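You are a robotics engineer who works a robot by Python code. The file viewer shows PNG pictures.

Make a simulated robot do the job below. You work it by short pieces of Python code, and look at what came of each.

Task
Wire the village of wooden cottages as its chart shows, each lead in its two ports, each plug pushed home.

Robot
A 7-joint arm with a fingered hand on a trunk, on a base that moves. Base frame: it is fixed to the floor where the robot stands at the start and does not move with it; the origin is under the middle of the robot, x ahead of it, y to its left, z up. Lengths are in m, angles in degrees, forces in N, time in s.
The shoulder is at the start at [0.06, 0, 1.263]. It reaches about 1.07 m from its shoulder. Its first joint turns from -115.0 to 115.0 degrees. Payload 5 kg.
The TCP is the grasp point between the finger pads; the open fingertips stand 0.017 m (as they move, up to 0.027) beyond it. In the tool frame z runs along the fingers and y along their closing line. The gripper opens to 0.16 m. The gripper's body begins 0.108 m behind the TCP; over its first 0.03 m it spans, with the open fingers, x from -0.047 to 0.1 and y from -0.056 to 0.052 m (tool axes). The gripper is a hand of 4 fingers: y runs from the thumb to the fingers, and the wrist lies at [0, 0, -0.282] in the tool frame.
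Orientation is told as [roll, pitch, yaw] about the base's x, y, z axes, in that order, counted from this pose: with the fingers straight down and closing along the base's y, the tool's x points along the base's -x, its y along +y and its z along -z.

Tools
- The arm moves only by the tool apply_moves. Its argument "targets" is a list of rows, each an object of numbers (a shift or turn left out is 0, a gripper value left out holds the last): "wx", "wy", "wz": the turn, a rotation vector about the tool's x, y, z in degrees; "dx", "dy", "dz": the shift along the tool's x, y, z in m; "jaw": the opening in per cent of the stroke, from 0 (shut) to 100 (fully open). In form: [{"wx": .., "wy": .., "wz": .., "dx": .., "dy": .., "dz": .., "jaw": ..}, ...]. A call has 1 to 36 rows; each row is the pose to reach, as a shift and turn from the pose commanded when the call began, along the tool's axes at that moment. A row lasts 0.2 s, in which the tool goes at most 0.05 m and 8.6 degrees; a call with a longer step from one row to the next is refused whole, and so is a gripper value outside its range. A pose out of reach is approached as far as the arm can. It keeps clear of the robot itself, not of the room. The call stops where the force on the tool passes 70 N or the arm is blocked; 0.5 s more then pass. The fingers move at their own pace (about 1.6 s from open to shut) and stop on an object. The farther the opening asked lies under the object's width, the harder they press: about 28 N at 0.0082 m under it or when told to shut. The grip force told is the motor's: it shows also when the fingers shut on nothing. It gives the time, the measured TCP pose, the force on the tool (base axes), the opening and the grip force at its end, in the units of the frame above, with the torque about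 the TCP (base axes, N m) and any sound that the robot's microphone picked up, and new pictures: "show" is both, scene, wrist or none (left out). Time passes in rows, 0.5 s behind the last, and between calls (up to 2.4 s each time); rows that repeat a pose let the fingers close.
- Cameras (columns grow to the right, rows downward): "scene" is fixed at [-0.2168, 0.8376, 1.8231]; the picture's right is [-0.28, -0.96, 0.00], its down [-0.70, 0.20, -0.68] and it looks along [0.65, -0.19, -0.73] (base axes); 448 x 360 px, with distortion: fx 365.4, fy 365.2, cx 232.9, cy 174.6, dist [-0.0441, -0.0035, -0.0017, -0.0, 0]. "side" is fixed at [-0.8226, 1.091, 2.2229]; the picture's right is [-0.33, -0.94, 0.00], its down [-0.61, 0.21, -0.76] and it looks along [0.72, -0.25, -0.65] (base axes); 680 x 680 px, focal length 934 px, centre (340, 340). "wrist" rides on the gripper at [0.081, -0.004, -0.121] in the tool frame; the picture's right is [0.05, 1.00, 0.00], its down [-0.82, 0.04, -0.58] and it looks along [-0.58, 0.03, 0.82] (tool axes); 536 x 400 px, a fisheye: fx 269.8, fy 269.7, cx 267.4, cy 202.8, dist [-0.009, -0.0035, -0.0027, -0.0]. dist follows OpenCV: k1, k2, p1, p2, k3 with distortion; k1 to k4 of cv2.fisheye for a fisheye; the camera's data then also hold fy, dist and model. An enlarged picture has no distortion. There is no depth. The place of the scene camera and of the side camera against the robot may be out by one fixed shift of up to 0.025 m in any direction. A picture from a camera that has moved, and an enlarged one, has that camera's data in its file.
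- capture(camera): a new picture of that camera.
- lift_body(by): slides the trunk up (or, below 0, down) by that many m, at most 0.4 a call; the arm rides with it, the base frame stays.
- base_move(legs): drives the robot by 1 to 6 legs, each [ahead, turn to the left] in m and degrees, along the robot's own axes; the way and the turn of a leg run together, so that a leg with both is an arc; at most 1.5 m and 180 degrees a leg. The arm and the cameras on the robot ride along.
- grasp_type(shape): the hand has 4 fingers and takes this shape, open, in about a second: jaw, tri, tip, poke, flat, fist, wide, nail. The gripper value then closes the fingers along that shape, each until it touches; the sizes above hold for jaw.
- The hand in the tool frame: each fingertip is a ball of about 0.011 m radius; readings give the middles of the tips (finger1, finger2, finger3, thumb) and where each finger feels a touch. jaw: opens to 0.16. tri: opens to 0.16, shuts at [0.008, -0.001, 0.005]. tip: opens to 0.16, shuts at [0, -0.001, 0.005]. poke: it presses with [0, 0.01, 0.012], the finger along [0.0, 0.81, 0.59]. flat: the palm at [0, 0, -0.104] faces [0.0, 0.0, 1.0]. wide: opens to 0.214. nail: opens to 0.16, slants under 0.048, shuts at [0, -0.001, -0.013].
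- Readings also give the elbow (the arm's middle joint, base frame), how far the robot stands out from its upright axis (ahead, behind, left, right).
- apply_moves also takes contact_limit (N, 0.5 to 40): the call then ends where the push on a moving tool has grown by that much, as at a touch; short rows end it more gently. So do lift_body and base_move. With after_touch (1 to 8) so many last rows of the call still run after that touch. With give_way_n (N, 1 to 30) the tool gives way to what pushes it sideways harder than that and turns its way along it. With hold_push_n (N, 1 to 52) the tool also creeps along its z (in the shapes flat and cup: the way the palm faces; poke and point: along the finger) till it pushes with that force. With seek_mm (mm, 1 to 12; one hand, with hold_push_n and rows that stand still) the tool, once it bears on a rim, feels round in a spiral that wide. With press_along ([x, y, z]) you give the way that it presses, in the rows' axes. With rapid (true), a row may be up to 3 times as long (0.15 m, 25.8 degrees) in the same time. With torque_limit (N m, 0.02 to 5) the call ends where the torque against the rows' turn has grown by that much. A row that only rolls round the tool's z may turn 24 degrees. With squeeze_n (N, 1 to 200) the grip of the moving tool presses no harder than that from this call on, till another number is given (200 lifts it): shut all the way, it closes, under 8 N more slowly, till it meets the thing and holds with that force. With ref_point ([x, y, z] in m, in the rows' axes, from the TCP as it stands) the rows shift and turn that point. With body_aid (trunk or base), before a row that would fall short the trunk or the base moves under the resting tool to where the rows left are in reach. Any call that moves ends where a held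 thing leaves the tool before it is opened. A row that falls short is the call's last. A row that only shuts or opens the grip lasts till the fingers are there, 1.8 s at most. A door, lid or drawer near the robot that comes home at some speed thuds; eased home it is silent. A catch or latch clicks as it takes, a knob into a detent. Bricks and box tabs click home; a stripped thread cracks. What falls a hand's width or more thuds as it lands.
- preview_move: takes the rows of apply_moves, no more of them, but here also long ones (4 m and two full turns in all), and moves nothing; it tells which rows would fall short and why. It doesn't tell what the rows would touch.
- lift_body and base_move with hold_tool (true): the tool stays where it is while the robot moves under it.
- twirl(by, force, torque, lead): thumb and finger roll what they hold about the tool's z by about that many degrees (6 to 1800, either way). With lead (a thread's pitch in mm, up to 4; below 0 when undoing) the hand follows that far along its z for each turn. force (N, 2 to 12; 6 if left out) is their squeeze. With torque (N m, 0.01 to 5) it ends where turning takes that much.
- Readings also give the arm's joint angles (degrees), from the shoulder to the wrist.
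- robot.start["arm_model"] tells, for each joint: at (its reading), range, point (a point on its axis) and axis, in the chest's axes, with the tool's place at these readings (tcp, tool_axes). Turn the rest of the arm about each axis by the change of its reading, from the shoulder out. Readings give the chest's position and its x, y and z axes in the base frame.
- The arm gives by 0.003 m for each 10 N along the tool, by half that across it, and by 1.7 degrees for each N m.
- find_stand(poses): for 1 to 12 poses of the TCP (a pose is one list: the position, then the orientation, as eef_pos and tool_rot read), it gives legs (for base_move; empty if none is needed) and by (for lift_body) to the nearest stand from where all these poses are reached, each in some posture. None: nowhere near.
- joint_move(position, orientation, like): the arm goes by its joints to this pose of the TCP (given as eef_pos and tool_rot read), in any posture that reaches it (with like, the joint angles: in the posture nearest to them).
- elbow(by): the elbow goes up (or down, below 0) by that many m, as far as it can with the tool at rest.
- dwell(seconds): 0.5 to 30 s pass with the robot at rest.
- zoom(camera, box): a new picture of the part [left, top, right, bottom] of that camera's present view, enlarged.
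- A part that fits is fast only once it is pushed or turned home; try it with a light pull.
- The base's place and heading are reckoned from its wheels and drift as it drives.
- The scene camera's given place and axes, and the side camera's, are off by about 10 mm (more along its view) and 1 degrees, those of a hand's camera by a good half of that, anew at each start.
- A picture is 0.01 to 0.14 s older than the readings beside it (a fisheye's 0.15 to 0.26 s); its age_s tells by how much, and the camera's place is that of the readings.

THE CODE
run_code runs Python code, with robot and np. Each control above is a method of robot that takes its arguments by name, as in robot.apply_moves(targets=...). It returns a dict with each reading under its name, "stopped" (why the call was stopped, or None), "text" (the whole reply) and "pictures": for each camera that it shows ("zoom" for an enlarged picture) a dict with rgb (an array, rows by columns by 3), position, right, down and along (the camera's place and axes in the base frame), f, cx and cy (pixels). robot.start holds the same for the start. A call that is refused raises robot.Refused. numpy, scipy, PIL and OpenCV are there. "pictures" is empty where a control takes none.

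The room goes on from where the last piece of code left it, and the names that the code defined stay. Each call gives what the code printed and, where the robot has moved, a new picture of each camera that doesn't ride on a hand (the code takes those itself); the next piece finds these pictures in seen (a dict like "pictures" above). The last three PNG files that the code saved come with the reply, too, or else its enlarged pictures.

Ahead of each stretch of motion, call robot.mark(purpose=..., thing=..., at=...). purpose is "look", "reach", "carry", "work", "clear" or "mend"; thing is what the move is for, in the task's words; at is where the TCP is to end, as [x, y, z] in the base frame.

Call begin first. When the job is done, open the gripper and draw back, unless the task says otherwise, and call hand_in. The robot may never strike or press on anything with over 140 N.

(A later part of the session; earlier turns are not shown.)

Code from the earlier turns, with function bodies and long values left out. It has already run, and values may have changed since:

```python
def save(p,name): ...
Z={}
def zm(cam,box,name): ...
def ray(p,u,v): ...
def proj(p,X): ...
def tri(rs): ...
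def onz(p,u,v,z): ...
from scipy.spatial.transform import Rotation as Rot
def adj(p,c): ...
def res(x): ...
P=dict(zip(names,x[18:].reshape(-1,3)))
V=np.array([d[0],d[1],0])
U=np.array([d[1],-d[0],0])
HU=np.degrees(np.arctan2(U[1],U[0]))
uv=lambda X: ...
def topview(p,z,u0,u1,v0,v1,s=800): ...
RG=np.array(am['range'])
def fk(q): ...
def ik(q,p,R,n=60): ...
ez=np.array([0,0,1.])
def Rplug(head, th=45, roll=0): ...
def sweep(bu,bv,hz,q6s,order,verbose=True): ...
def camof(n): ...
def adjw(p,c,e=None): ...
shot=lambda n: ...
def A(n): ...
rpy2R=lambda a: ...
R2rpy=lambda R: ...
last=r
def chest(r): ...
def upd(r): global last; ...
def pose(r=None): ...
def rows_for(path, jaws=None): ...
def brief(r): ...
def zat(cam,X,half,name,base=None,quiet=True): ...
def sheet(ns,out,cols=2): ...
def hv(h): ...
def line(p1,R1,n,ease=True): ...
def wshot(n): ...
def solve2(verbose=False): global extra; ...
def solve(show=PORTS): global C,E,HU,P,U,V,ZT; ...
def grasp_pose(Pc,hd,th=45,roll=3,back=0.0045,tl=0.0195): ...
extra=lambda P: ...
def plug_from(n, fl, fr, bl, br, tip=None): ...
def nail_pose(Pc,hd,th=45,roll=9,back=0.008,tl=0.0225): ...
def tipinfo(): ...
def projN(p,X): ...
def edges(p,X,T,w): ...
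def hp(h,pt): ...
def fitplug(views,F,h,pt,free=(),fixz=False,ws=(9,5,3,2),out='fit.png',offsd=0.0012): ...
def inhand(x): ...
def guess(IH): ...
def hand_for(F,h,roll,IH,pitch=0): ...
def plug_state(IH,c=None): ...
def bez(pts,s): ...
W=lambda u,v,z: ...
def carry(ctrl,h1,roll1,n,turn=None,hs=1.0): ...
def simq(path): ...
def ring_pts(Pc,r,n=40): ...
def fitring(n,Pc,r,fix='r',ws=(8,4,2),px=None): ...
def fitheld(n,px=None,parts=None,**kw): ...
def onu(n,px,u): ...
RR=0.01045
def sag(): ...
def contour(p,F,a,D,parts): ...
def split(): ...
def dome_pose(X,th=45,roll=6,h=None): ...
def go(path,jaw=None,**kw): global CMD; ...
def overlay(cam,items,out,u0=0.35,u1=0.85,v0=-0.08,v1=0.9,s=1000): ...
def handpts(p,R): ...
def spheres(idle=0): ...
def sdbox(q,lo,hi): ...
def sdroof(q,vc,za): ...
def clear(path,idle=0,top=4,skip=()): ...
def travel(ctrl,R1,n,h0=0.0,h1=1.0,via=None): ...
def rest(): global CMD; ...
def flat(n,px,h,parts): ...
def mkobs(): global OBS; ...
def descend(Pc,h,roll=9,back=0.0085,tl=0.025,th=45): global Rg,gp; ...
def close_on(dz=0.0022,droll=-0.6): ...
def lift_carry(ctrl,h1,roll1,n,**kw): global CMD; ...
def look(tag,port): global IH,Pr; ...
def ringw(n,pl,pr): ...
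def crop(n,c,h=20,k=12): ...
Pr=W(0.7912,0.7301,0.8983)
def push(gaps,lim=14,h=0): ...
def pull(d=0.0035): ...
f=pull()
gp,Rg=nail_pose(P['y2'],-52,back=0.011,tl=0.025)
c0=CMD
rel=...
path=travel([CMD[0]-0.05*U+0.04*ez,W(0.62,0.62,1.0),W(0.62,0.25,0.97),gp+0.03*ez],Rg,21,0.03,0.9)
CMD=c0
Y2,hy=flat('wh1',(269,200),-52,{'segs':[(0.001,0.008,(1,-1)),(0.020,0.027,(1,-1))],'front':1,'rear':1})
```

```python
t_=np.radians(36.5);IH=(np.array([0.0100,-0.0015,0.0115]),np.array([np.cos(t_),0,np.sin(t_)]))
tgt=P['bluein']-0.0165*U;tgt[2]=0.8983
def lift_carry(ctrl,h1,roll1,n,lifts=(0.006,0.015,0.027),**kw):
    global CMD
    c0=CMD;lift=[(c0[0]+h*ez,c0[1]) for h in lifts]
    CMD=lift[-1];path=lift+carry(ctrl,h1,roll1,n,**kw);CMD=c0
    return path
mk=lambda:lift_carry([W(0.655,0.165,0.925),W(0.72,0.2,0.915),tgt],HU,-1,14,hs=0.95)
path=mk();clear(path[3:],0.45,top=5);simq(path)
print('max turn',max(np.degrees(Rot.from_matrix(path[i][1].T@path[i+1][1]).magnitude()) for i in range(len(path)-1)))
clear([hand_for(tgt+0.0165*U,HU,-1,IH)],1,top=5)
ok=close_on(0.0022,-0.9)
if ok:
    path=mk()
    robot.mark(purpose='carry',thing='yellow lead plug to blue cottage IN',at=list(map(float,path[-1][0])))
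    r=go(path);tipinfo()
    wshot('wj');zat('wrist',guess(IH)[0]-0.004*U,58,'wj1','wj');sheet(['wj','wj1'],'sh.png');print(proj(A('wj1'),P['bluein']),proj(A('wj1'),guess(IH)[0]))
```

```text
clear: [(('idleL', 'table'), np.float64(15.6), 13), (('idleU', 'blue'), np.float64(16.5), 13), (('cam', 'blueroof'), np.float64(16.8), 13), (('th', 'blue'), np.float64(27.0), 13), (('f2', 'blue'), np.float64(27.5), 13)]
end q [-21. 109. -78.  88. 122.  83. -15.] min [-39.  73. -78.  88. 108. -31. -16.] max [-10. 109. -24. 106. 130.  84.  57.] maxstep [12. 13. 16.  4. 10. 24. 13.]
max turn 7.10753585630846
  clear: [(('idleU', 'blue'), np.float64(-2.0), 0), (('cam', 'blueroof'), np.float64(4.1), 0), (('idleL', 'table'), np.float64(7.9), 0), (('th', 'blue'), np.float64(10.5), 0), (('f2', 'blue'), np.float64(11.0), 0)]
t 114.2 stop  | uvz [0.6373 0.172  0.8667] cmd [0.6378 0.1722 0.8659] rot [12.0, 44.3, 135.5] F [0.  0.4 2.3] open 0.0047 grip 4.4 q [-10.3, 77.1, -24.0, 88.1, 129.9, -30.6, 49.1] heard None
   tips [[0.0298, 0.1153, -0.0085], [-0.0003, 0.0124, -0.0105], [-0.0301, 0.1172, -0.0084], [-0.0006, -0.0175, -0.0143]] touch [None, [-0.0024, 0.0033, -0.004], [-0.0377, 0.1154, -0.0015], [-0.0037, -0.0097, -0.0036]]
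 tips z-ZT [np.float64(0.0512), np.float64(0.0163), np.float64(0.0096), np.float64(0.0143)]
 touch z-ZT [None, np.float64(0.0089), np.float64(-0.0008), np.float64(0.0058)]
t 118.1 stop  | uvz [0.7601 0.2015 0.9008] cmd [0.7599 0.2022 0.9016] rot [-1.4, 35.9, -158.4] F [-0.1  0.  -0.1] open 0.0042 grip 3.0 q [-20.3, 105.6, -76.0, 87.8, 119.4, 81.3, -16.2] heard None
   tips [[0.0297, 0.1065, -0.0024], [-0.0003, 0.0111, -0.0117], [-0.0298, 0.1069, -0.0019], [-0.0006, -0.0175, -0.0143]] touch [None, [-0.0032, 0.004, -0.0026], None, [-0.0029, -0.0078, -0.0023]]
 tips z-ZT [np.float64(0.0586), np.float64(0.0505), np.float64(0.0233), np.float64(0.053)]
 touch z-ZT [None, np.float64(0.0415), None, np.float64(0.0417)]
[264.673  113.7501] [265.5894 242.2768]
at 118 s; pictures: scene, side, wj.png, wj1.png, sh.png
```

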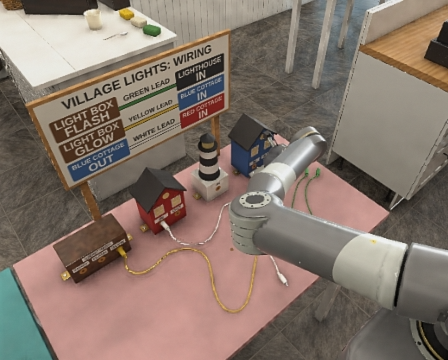

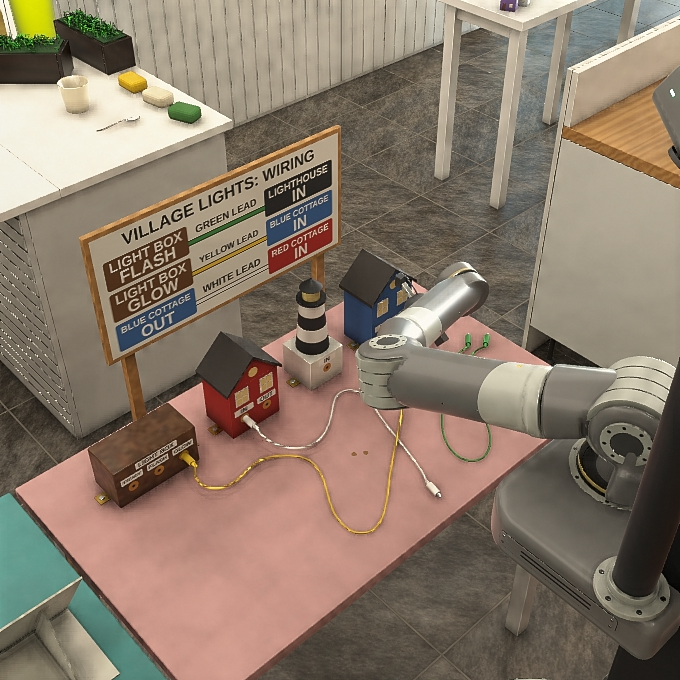

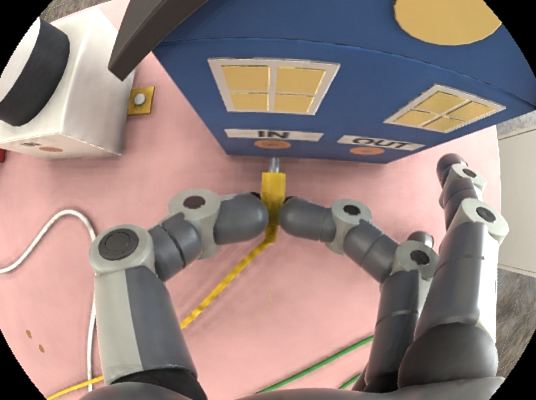

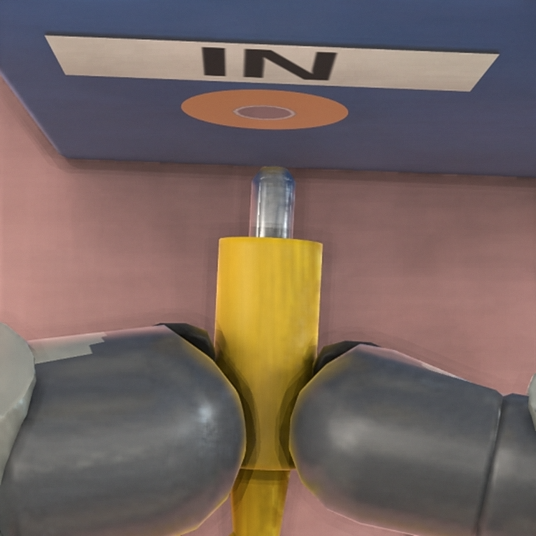

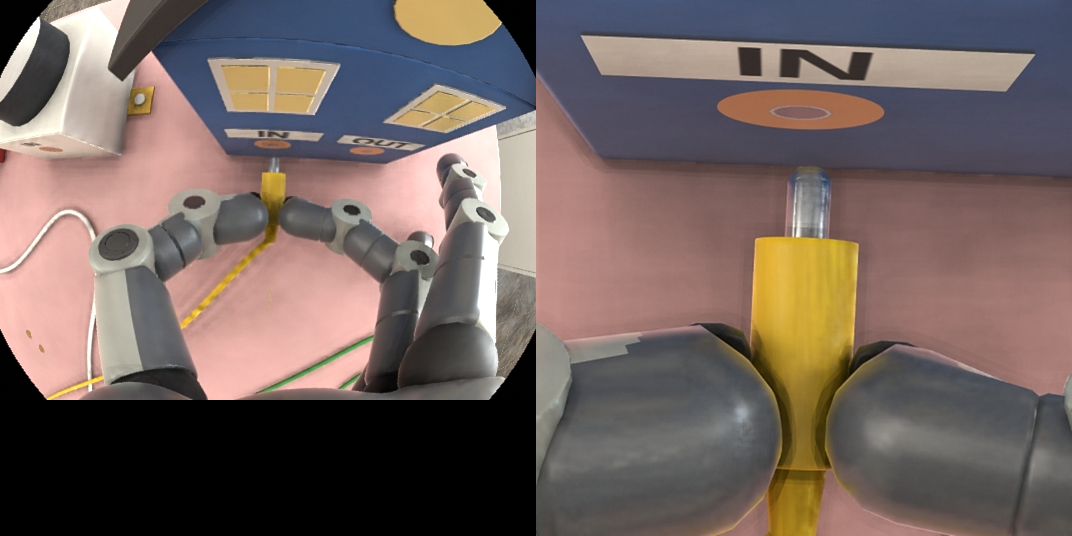

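```python
print(last['elbow'],uv(np.array(last['elbow'])))
x=fitheld('wj1',(270,241));IH=inhand(x);print(uv(x[:3]),x[3]-HU,'tip',uv(x[:3]+0.0094*hp(*x[3:5])))
Pr,_,px=fitring('wj1',P['bluein'],RR,px=(264.5,109.5));ringw('wj1',(180.5,107),(348.5,112))
for roll,h in[(-1,0),(-3,0),(-3,-2),(-4,-1)]:
    print(roll,h);clear([hand_for(Pr,HU+h,roll,IH)],1,top=4)
```

```text
[0.1969, 0.6727, 1.2355] [0.4402 0.5455 1.2355]
fit [0.63776, 0.48455, 0.89963, 22.04215, 2.53901] sd [0.0001 0.     0.0002 0.2341 1.1689] cost 3.4 39
in hand: front [ 0.0113 -0.0009  0.0097] axis [0.8352 0.0057 0.5499] tilt 33.4 yaw 0.3
[0.7749 0.2024 0.8996] -0.5443349256883856 tip [0.7843 0.2023 0.9   ]
wj1 ring [0.7913 0.2039 0.8989] r 0.01045 px [264.55 110.88] cost 2.9
ring by size [0.7912 0.2039 0.9002] by height [0.7916 0.2039 0.8983]
-1 0
  clear: [(('idleU', 'blue'), np.float64(-2.7), 0), (('cam', 'blueroof'), np.float64(-0.3), 0), (('idleL', 'table'), np.float64(8.3), 0), (('th', 'blue'), np.float64(9.8), 0)]
-3 0
  clear: [(('cam', 'blueroof'), np.float64(-3.8), 0), (('idleU', 'blue'), np.float64(-2.0), 0), (('idleL', 'table'), np.float64(5.0), 0), (('th', 'blue'), np.float64(9.8), 0)]
-3 -2
  clear: [(('cam', 'blueroof'), np.float64(-3.4), 0), (('idleU', 'blue'), np.float64(-1.7), 0), (('idleL', 'table'), np.float64(5.0), 0), (('th', 'blue'), np.float64(9.3), 0)]
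-4 -1
  clear: [(('cam', 'blueroof'), np.float64(-5.3), 0), (('idleU', 'blue'), np.float64(-1.7), 0), (('idleL', 'table'), np.float64(3.3), 0), (('th', 'blue'), np.float64(9.5), 0)]
at 118 s; pictures: fit.png
```

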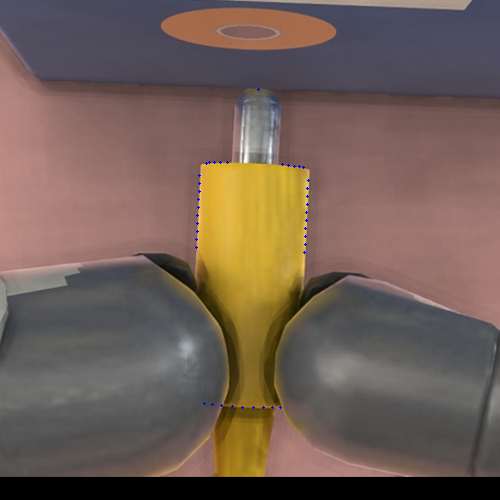

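```python
def IHat(IH,th):
    N=IH[0]-0.016*IH[1];t=np.radians(th);a=np.array([np.cos(t),IH[1][1],np.sin(t)]);a/=np.linalg.norm(a)
    return (N+0.016*a,a)
def tilt(IH):return np.degrees(np.arctan2(IH[1][2],IH[1][0]))
Pr=W(0.7913,0.2039,0.8987);ROLL=-1.5;t0=tilt(IH)
gaps=[0.0145,0.0125,0.0105,0.008,0.005,0.002,-0.001,-0.004,-0.007];ths=[t0,t0,t0,t0,t0+1.5,t0+3.5,t0+5,t0+5,t0+5]
path=[hand_for(Pr-g*U,HU-0.5,ROLL,IHat(IH,t)) for g,t in zip(gaps,ths)]
clear(path[:6]+[hand_for(Pr,HU-0.5,ROLL,IHat(IH,t0+5))],1,top=4);simq(path)
rest()
robot.mark(purpose='work',thing='yellow lead plug: push home in blue cottage IN',at=list(map(float,path[6][0])))
r=go(path,jaw=0,squeeze_n=28,contact_limit=14);tipinfo();split()
IH=IHat(IH,t0+5);print('gap by hand',(Pr-guess(IH)[0])@U)
wshot('wk');zat('wrist',Pr-0.02*U,58,'wk1','wk');zat('side',P['bluein']-0.02*U,35,'hand');sheet(['wk','wk1'],'sh.png')
```

```text
clear: [(('idleU', 'blue'), np.float64(-2.5), 5), (('cam', 'blueroof'), np.float64(2.8), 3), (('idleL', 'table'), np.float64(5.5), 6), (('th', 'blue'), np.float64(10.8), 6)]
end q [-19. 106. -76.  84. 122.  79. -15.] min [-19. 105. -77.  84. 115.  79. -16.] max [-19. 106. -76.  86. 122.  81. -12.] maxstep [0. 0. 1. 1. 3. 0. 1.]
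t 120.5 stop stopped in row 9: the force on the tool changed by as much a | uvz [0.7733 0.2024 0.8996] cmd [0.7834 0.203  0.9006] rot [-1.9, 37.6, -159.0] F [ 1.5 -0.2  0.5] open 0.0008 grip 27.3 q [-19.3, 105.0, -75.0, 85.6, 121.2, 79.0, -15.5] heard None
   tips [[0.0308, 0.0967, 0.0043], [-0.0005, 0.0108, -0.0108], [-0.0301, 0.094, 0.0036], [0.0005, -0.017, -0.013]] touch [[0.0368, 0.0839, -0.0161], [-0.005, 0.0036, -0.0009], None, [-0.0015, -0.009, -0.0005]]
 tips z-ZT [np.float64(0.053), np.float64(0.0482), np.float64(0.0165), np.float64(0.0512)]
 touch z-ZT [np.float64(0.0732), np.float64(0.0378), None, np.float64(0.0399)]
 F [ 1.54 -0.21  0.5 ] T [ 0.016 -0.039 -0.08 ] idle Fu~ -0.9
gap by hand 0.003113822474225641
at 120 s; pictures: scene, side, wk1.png, hand.png, sh.png
```

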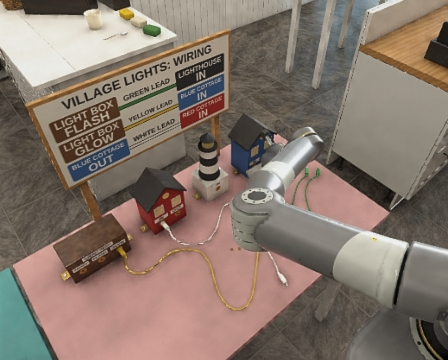

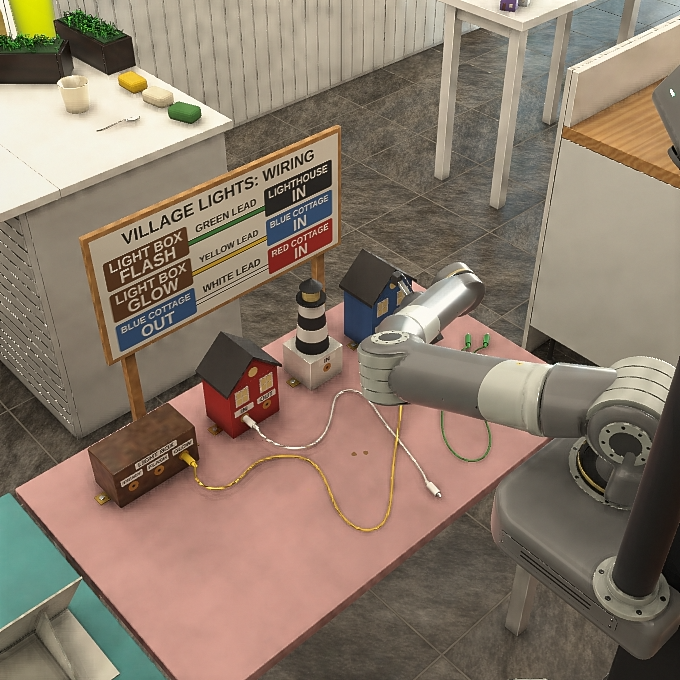

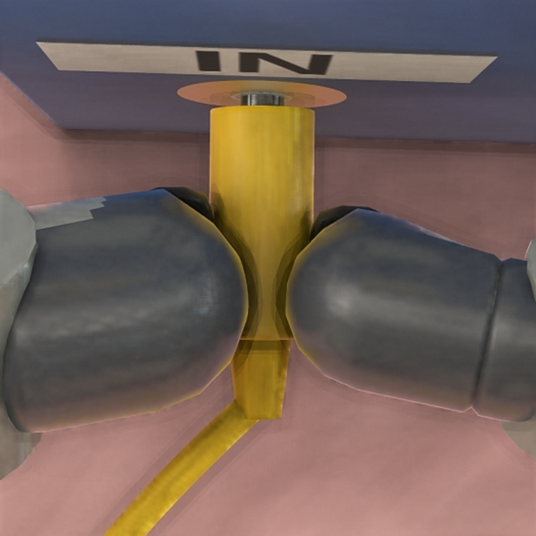

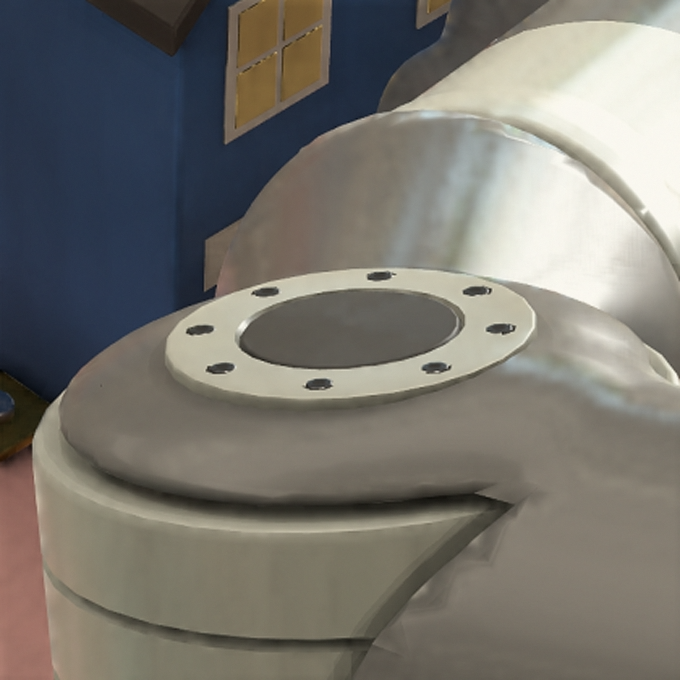

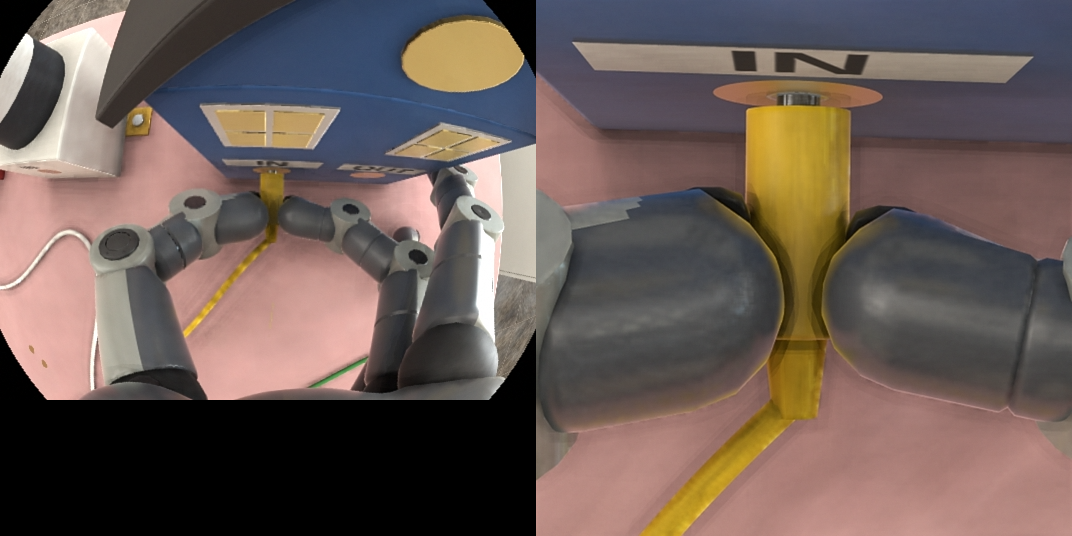

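```python
p0,R0c=CMD;N=p0+R0c@(IH[0]-0.016*IH[1])
def lean(d,deg):
    Rr=Rot.from_rotvec(-V*np.radians(deg)).as_matrix();return (N+Rr@(p0-N)+d*U,Rr@R0c)
print(R2rpy(lean(0,2)[1]))
r=go([lean(d,min(2,d*400)) for d in(0.003,0.006,0.008,0.010,0.012,0.014,0.016)],contact_limit=22);tipinfo();split()
wshot('wl');zat('wrist',Pr-0.02*U,58,'wl1','wl')
```

```text
[  -1.9752   40.3545 -158.812 ]
t 122.4 stop  | uvz [0.7829 0.202  0.9003] cmd [0.7892 0.203  0.9007] rot [-2.1, 39.8, -160.1] F [-13.7   2.8   1.2] open 0.0016 grip 28.1 q [-19.1, 104.9, -74.0, 85.0, 124.2, 76.9, -15.6] heard snap
   tips [[0.0296, 0.1004, 0.002], [-0.0005, 0.0108, -0.0108], [-0.0301, 0.094, 0.0036], [0.0005, -0.017, -0.013]] touch [[0.0336, 0.0826, -0.0215], [-0.0026, 0.0045, -0.0017], None, [-0.0021, -0.008, -0.0014]]
 tips z-ZT [np.float64(0.0555), np.float64(0.0486), np.float64(0.0162), np.float64(0.0517)]
 touch z-ZT [np.float64(0.0766), np.float64(0.0404), None, np.float64(0.0408)]
 F [-13.69   2.77   1.2 ] T [ 0.151 -0.106 -0.42 ] idle Fu~ -4.9
at 122 s; pictures: scene, side, wl.png, wl1.png
```

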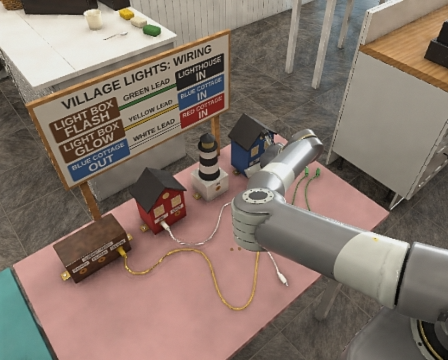

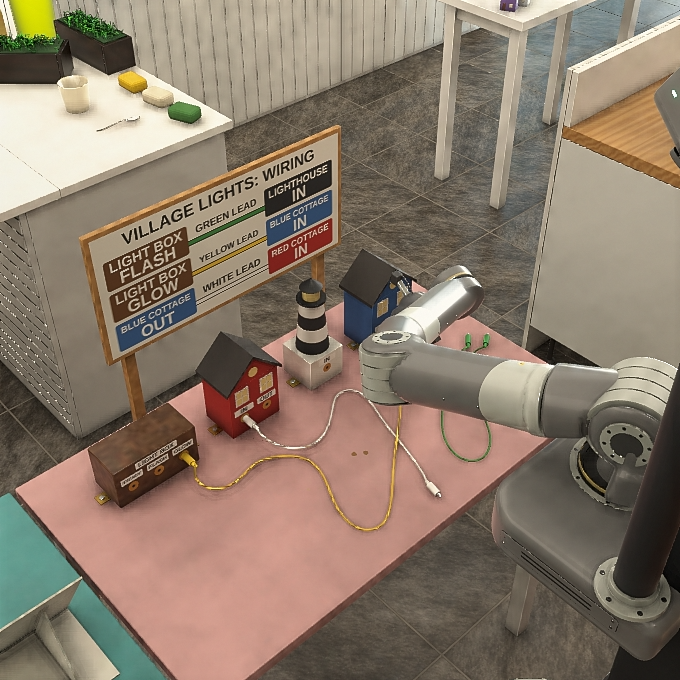

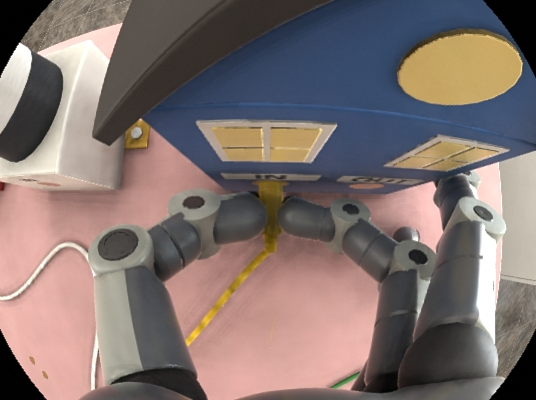

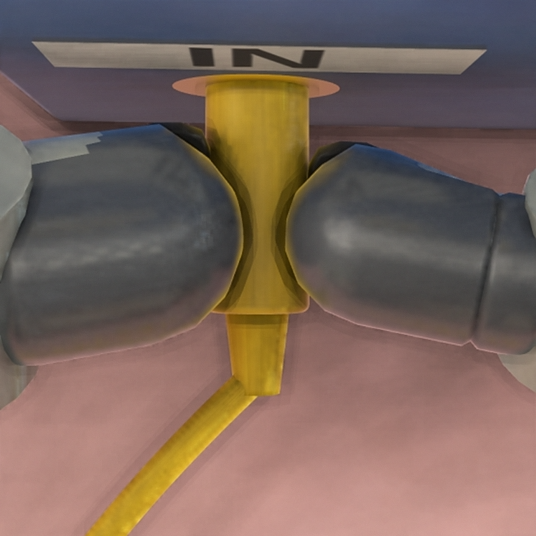

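```python
p0,R0c=CMD
r=go([(p0-x*U,R0c) for x in(0.003,0.006,0.009,0.009,0.009)])
wshot('wm');zat('wrist',Pr-0.02*U,58,'wm1','wm')
p=robot.zoom(camera='side',box=[405,455,465,515])['pictures']['zoom'];Z['hw']=p;save(p,'hw.png')
Z['side2']=robot.capture(camera='side')['pictures']['side']
sheet(['wm1','hw'],'sh.png')
```

```text
t 123.4 stop  | uvz [0.7829 0.2021 0.9003] cmd [0.7802 0.203  0.9007] rot [-2.2, 40.1, -160.0] F [ 4.3 -3.2  0.8] open 0.0004 grip 27.5 q [-19.3, 104.8, -73.8, 85.6, 124.6, 77.3, -16.3] heard None
   tips [[0.0296, 0.1004, 0.002], [-0.0001, 0.0102, -0.011], [-0.0301, 0.094, 0.0036], [0.0005, -0.017, -0.013]] touch [[0.0344, 0.0837, -0.0214], [-0.0027, 0.0029, -0.003], None, [-0.0024, -0.0089, -0.0025]]
at 123 s; pictures: scene, side, wm1.png, hw.png, sh.png
```

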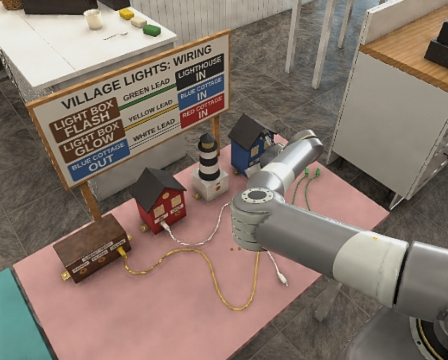

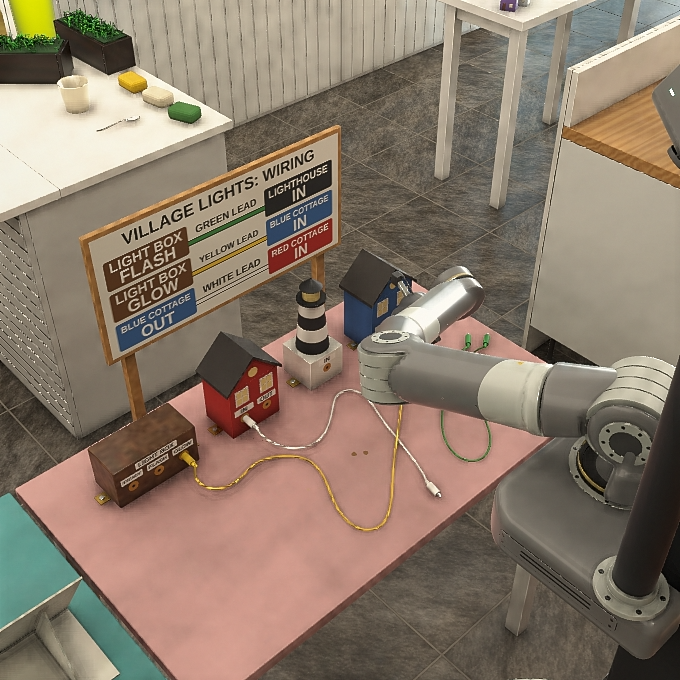

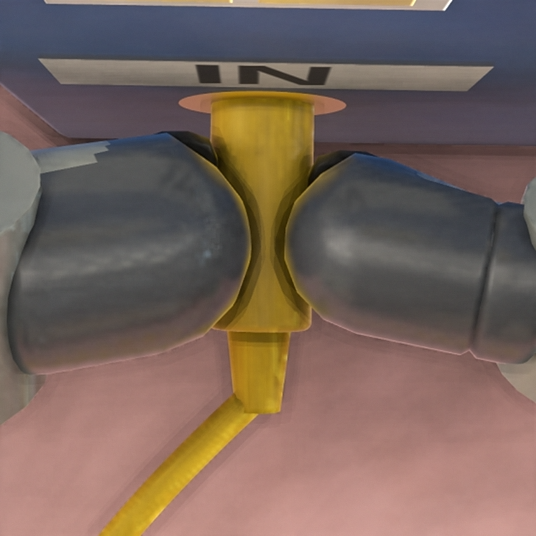

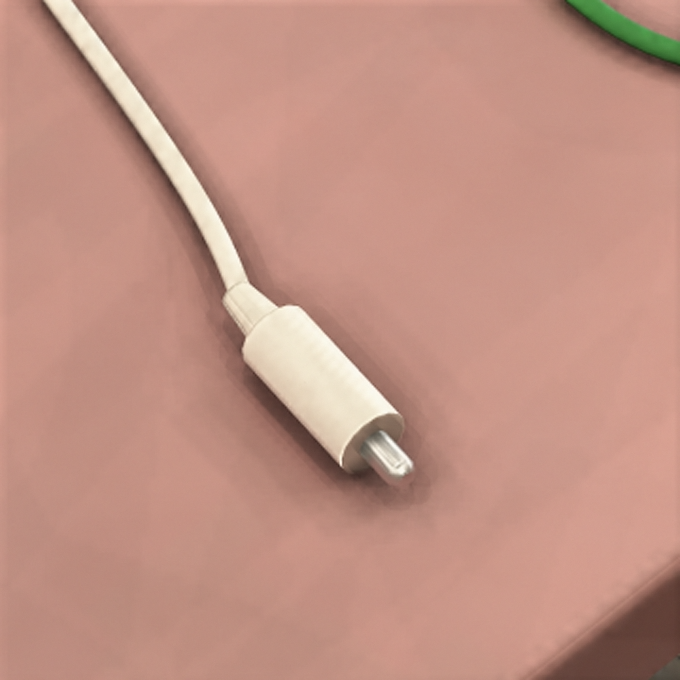

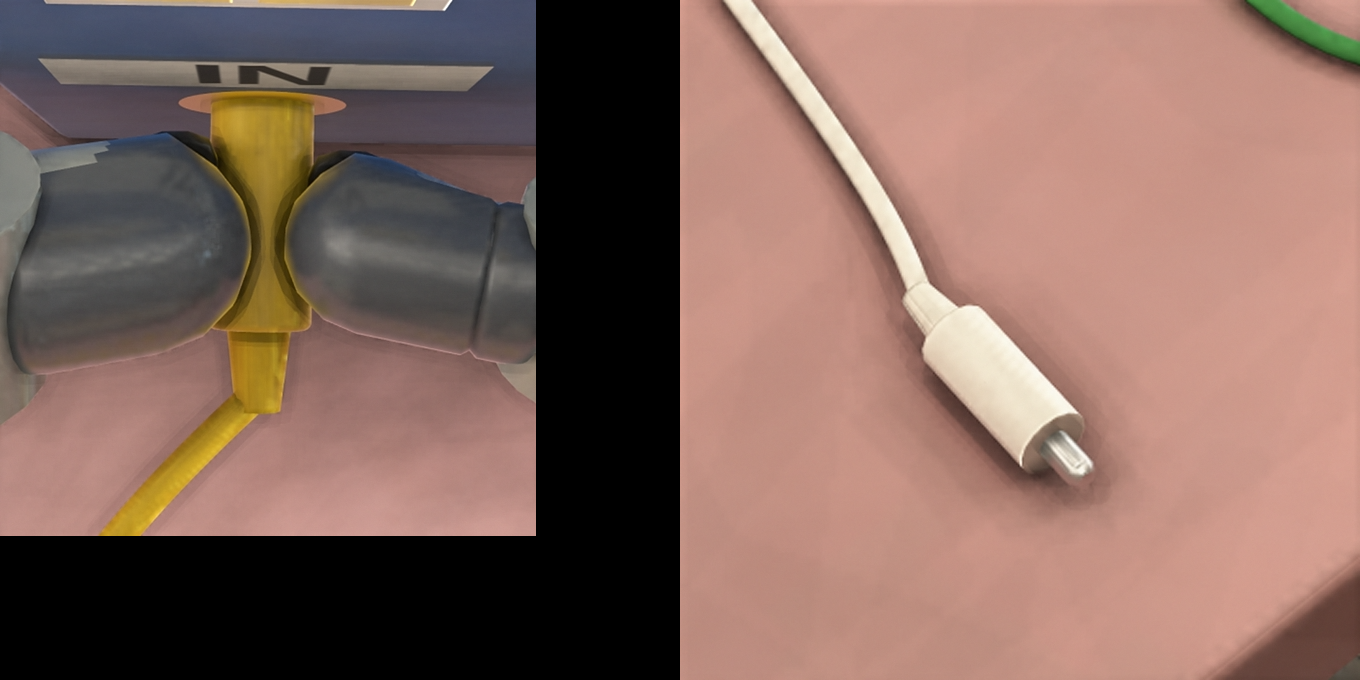

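```python
W2,hw=flat('hw',(372,443),192,{'side':0.026,'front':2});print(uv(W2),hw)
hw%=360
cp,cR=chest(last)
def simseq(q,seq,verbose=True):
    # seq of (name,pos,heading,tilt,roll); straight interpolation
    q=np.array(q,float);a=np.r_[seq[0][1],seq[0][2:]]
    for s in seq[1:]:
        b=np.r_[s[1],s[2:]];Q=[q];el=[]
        for t in np.linspace(0,1,26)[1:]:
            c=a+(b-a)*t;q,e=ik(q,cR.T@(c[:3]-cp),cR.T@Rplug(*c[3:]));Q.append(q);el.append(uv(cp+cR@fk(q)[3][3]))
        Q=np.array(Q);bad=np.where((Q.min(0)<RG[:,0])|(Q.max(0)>RG[:,1]))[0]+1
        print(' ',s[0],q.round(),'lo',Q.min(0)[[2,4,5,6]].round(),'hi',Q.max(0)[[2,4,5,6]].round(),'step',np.abs(np.diff(Q,axis=0)).max().round(),'elbow zmin',np.min(el,0)[2].round(2),'BAD' if len(bad) else '',bad);a=b
    return q
up=0.03*ez
now=('now',pose()[0]-0.04*U+up,HU,40,-2)
rest_=[('g1',P['g1']+up,-25,45,9),('lh',P['lh']-0.02*U,HU,33,5),('g2',P['g2']+up,-25,45,9),('flash',P['flash']-0.02*U,HU,30,30)]
for nm,h in(('CW approach',hw-360),('CCW approach',hw)):
    print(nm);simseq(last['joint angles'],[now,('w2',W2+up,h,45,9),('bout',P['blueout']-0.02*U,HU,35,-3)]+rest_)
```

```text
fit [0.22136, 0.55285, 0.86586, 192.42893, -0.03594] sd [0.0001 0.0001 0.0001 0.1505 0.1193] cost 8.5 43
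[0.4307 0.4229 0.8659] 192.428934722242
CW approach
  w2 [  3.  70.  -8.  90. 218. -80.  97.] lo [-74. 120. -84. -16.] hi [ -8. 218.  79.  97.] step 17.0 elbow zmin 1.25 BAD [5]
  bout [ -8.  98. -69.  78. 111.  76. -19.] lo [-69. 111. -84. -19.] hi [ -8. 218.  76.  97.] step 16.0 elbow zmin 1.28 BAD [5]
  g1 [-19.  97. -61.  93. 133.  27.  17.] lo [-69. 111.  27. -19.] hi [-61. 133.  76.  17.] step 3.0 elbow zmin 1.27  []
  lh [-38.  91. -62.  95. 117.  54.  -7.] lo [-63. 117.  27.  -7.] hi [-61. 133.  54.  17.] step 2.0 elbow zmin 1.28  []
  g2 [-18.  99. -63.  96. 136.  33.  11.] lo [-63. 117.  33.  -7.] hi [-62. 136.  54.  11.] step 2.0 elbow zmin 1.27  []
  flash [-41.  86.  -3.  44. 149. -64.  -9.] lo [-63. 125. -64.  -9.] hi [ -3. 149.  33.  19.] step 9.0 elbow zmin 1.27  []
CCW approach
  w2 [ -31.   93.  -57.   90.   26.  115. -175.] lo [ -78.   26.   77. -175.] hi [-57. 125. 143. -16.] step 17.0 elbow zmin 1.21 BAD [7]
  bout [-11. 108. -82.  78. 118.  85. -14.] lo [ -83.   26.   85. -175.] hi [-57. 118. 139. -14.] step 10.0 elbow zmin 1.2 BAD [7]
  g1 [-24. 106. -70.  93. 126.  35.  31.] lo [-82. 118.  35. -14.] hi [-70. 131.  85.  31.] step 3.0 elbow zmin 1.21  []
  lh [-43. 103. -73.  95. 118.  65.   1.] lo [-73. 118.  35.   1.] hi [-70. 128.  65.  31.] step 2.0 elbow zmin 1.22  []
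  g2 [-22. 108. -71.  96. 131.  40.  25.] lo [-73. 118.  40.   1.] hi [-71. 131.  65.  25.] step 2.0 elbow zmin 1.21  []
  flash [-63. 106. -79.  44.  33.  64. 101.] lo [-79.  33.  11.  25.] hi [-51. 131.  64. 101.] step 17.0 elbow zmin 1.22  []
at 123 s; pictures: fit.png
```

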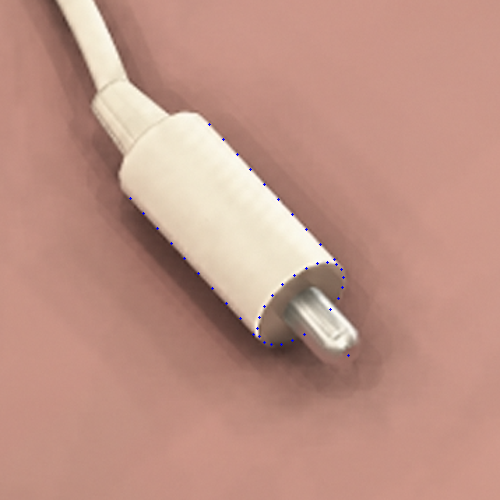

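```python
gp,Rg=nail_pose(W2,hw,back=0.0115,tl=0.0255)
def manifold(p,R,q,n=14,step=8):
    out=[]
    for sg in(1,-1):
        qq,e=ik(q,cR.T@(p-cp),cR.T@R,200);nv=None
        for i in range(n):
            J=fk(qq)[2];v=np.linalg.svd(J)[2][-1]
            v=v*np.sign(v[2])*sg if nv is None else v*np.sign(v@nv);nv=v
            qq,e=ik(qq+v*step*1.5,cR.T@(p-cp),cR.T@R);out.append(np.r_[qq,uv(cp+cR@fk(qq)[3][3])])
    out=np.array(out);return out[np.argsort(out[:,2])]
for row in manifold(gp,Rg,[3,70,-8,90,218,-80,97])[::3]:print(row[:7].round(),row[7:].round(2))
def htravel(ctrl,start,end,n,h0=0.0,h1=1.0):
    p0=CMD[0];ss=np.linspace(0,1,n+1)[1:];ss=0.5*(ss+(3*ss**2-2*ss**3));a_,b_=np.array(start,float),np.array(end,float)
    Rerr=Rot.from_matrix(CMD[1]@Rplug(*start).T).as_rotvec();out=[]
    for s_ in ss:
        t=np.clip((s_-h0)/(h1-h0),0,1);out.append((bez([p0]+ctrl,s_),Rot.from_rotvec(Rerr*(1-t)).as_matrix()@Rplug(*(a_+(b_-a_)*t))))
    return out
for h in(hw-360,hw):
    path=htravel([CMD[0]-0.10*U+0.03*ez,W(0.56,0.28,1.02),W(0.44,0.42,0.98),gp+0.03*ez],(HU,40,-2),(h,45,9),33,0.08,0.95)
    clear(path);print(max(np.degrees(Rot.from_matrix(path[i][1].T@path[i+1][1]).magnitude()) for i in range(len(path)-1)))
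    print(robot.preview_move(targets=rows_for(path))['text'])
```

```text
[ -39.  114.  -76.   87.  329. -149.  101.] [0.37 0.64 1.18]
[ -36.  105.  -67.   87.  305. -130.   88.] [0.4  0.64 1.23]
[ -29.   94.  -54.   87.  281. -112.   82.] [0.43 0.61 1.3 ]
[-19.  83. -38.  87. 257. -95.  82.] [0.45 0.56 1.36]
[ -6.  76. -21.  87. 233. -83.  89.] [0.46 0.48 1.41]
[ 14.  73.   5.  87. 203. -77. 106.] [0.45 0.37 1.42]
[ 28.  77.  24.  87. 183. -80. 123.] [0.42 0.29 1.4 ]
[ 41.  85.  42.  87. 166. -90. 140.] [0.39 0.22 1.35]
[  52.   98.   59.   87.  154. -106.  158.] [0.34 0.18 1.27]
[  58.  112.   74.   87.  149. -128.  176.] [0.3  0.17 1.19]
  clear: [(('th', 'blue'), np.float64(14.0), 0), (('cam', 'blueroof'), np.float64(14.1), 0), (('f2', 'blue'), np.float64(14.5), 0), (('idleU', 'blue'), np.float64(18.3), 0)]
8.27662155872978
would fall short: row 29 (row 29: joint 4 at its end (1 is at the shoulder); short by 0.005 m and 209.0 degrees; another posture of the arm reaches the last pose; with body_aid the robot looks for a place from which the rows are in reach)
fingertips at the last pose, as now bent (base frame): [[0.195, 0.646, 0.937], [0.243, 0.567, 0.911], [0.235, 0.655, 0.892], [0.25, 0.541, 0.908]]
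  clear: [(('th', 'blue'), np.float64(14.0), 0), (('cam', 'blueroof'), np.float64(14.1), 0), (('f2', 'blue'), np.float64(14.5), 0), (('idleU', 'blue'), np.float64(18.3), 0)]
7.4296250701172335
every row is in reach
fingertips at the last pose, as now bent (base frame): [[0.195, 0.646, 0.937], [0.243, 0.567, 0.911], [0.235, 0.655, 0.892], [0.25, 0.541, 0.908]]
at 123 s; pictures: scene, side
```

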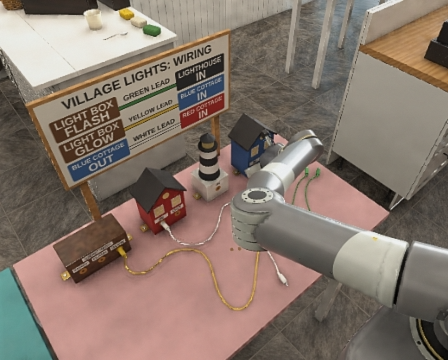

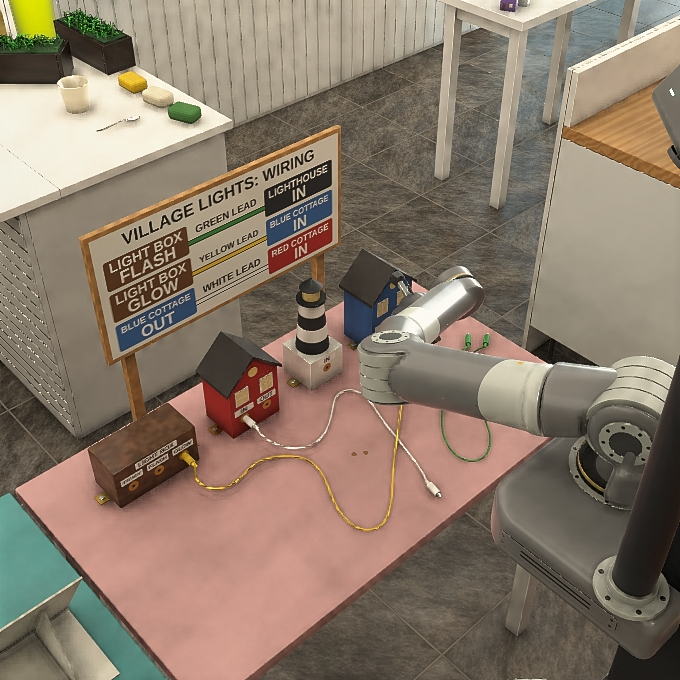

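```python
preW=gp+0.10*ez
M=manifold(preW,Rg,[14,73,5,87,203,-77,106],n=16,step=6)
for row in M[-10:]:print(row[:7].round(),row[7:].round(2))
qB=M[np.argmin(np.abs(M[:,4]-150))][:7]
pA=CMD[0]-0.10*U+0.10*ez;qA,_=ik(last['joint angles'],cR.T@(pA-cp),cR.T@CMD[1]);print(qA.round(),qB.round())
pth=[]
for s_ in np.linspace(0,1,11):
    qq=qA+(qB-qA)*s_;p_,R_,_,pt=fk(qq);p_=cp+cR@p_;R_=cR@R_;pth.append((p_,R_));print(round(s_,1),uv(p_).round(2),uv(cp+cR@pt[3]).round(2))
clear(pth)
simseq(qB,[('pre',preW,hw-360,45,9),('w2',gp,hw-360,45,9),('bout',P['blueout']-0.02*U,HU,35,-3)]+rest_)
```

```text
[ 41.  71.  41.  96. 176. -91. 139.] [0.38 0.23 1.45]
[ 44.  74.  46.  96. 173. -94. 143.] [0.37 0.21 1.43]
[ 47.  77.  50.  96. 170. -97. 148.] [0.36 0.19 1.41]
[  50.   80.   55.   96.  167. -101.  153.] [0.35 0.18 1.39]
[  52.   84.   59.   96.  165. -105.  158.] [0.34 0.17 1.37]
[  54.   87.   63.   96.  163. -110.  163.] [0.33 0.16 1.35]
[  56.   91.   67.   96.  162. -114.  168.] [0.32 0.15 1.32]
[  57.   95.   70.   96.  161. -119.  173.] [0.31 0.15 1.3 ]
[  59.   99.   73.   96.  161. -125.  178.] [0.31 0.15 1.28]
[  60.  102.   77.   96.  162. -130.  183.] [0.3  0.15 1.26]
[-26.  99. -78. 111. 113. 100. -33.] [  59.   99.   73.   96.  161. -125.  178.]
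0.0 [0.68 0.2  1.  ] [0.44 0.58 1.28]
0.1 [0.57 0.13 0.86] [0.45 0.53 1.27]
0.2 [0.44 0.12 0.75] [0.46 0.48 1.26]
0.3 [0.32 0.16 0.67] [0.46 0.43 1.26]
0.4 [0.23 0.25 0.63] [0.45 0.39 1.25]
0.5 [0.18 0.36 0.63] [0.44 0.34 1.25]
0.6 [0.19 0.45 0.67] [0.42 0.3  1.25]
0.7 [0.23 0.52 0.73] [0.4  0.26 1.25]
0.8 [0.3  0.53 0.81] [0.38 0.22 1.26]
0.9 [0.37 0.5  0.89] [0.35 0.18 1.27]
1.0 [0.43 0.42 0.97] [0.31 0.15 1.28]
  clear: [(('th', 'table'), np.float64(-245.5), 5), (('f2', 'table'), np.float64(-225.7), 4), (('idleL', 'table'), np.float64(-204.6), 4), (('idleU', 'table'), np.float64(-190.5), 4)]
  w2 [  57.  110.   71.   87.  150. -124.  172.] lo [  71.  150. -125.  172.] hi [  73.  161. -124.  178.] step 0.0 elbow zmin 1.2 BAD [7]
  bout [ 71. 105.  77.  78.  85. -46. -65.] lo [  71.   52. -173.  -65.] hi [ 97. 151. -46. 172.] step 24.0 elbow zmin 1.08 BAD [6 7]
  g1 [ 78. 115.  78.  93.  43. -87.  11.] lo [ 75.  43. -87. -65.] hi [ 78.  85. -46.  11.] step 5.0 elbow zmin 1.18  []
  lh [ 58. 109.  78.  95.  61. -71. -22.] lo [ 76.  43. -87. -22.] hi [ 78.  61. -71.  11.] step 2.0 elbow zmin 1.18  []
  g2 [ 83. 114.  76.  96.  42. -85.   8.] lo [ 75.  42. -85. -22.] hi [ 78.  61. -71.   8.] step 2.0 elbow zmin 1.18  []
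  flash [ -17.  112.   96.   44.   64. -108.    2.] lo [  76.   42. -125.    2.] hi [ 96.  65. -85.  21.] step 9.0 elbow zmin 1.13  []
at 123 s; pictures: none, as the robot has not moved
```

```python
def release(side=0.0):
    c0=CMD;pa=c0[0]+max(0,min(0.003,(pose()[0]-c0[0])@U))*U
    rel=[(pa,c0[1]),(pa,c0[1]),(pa-0.005*U+0.003*ez+side*0.6*V,c0[1]),(pa-0.017*U+0.010*ez+side*V,c0[1]),(pa-0.033*U+0.02*ez+side*V,c0[1])]
    return rel
rel=release();c0=CMD;CMD=rel[-1]
path=htravel([CMD[0]-0.07*U+0.04*ez,W(0.55,0.28,1.01),W(0.44,0.42,0.98),gp+0.03*ez],(HU,40,-2),(hw,45,9),31,0.0,0.95);CMD=c0
clear(rel[2:]+path);print(max(np.degrees(Rot.from_matrix(path[i][1].T@path[i+1][1]).magnitude()) for i in range(len(path)-1)))
pv=robot.preview_move(targets=rows_for(rel+path))['text'];print(pv[:200])
if pv.startswith('every'):
    robot.mark(purpose='reach',thing='second plug of the white lead',at=list(map(float,gp)))
    r=go(rel+path,jaw=14);print(uv(np.array(r['elbow'])))
    wshot('wn');zat('wrist',W2,75,'wn1','wn');zat('side',P['bluein']-0.01*U,30,'hand');sheet(['wn','wn1'],'sh.png')
```

```text
clear: [(('idleU', 'blueroof'), np.float64(8.8), 9), (('th', 'blue'), np.float64(9.6), 0), (('f2', 'blue'), np.float64(10.2), 0), (('cam', 'blueroof'), np.float64(11.0), 0)]
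7.244755296068774
every row is in reach
fingertips at the last pose, as now bent (base frame): [[0.195, 0.646, 0.937], [0.243, 0.567, 0.911], [0.235, 0.655, 0.892], [0.25, 0.541, 0.908]]
t 131.1 stop  | uvz [0.4327 0.4245 0.9022] cmd [0.4325 0.4225 0.8992] rot [12.2, 44.7, 20.8] F [ 0.1 -0.2 -0.4] open 0.0207 grip 0.0 q [-16.8, 77.2, -35.0, 89.4, 13.8, 93.8, -151.5] heard None
   tips [[0.0294, 0.124, -0.0152], [0.0004, 0.0218, -0.0112], [-0.0293, 0.1251, -0.015], [0.0001, -0.024, -0.0133]] touch None
[0.4511 0.5406 1.4024]
at 131 s; pictures: scene, side, wn1.png, hand.png, sh.png
```

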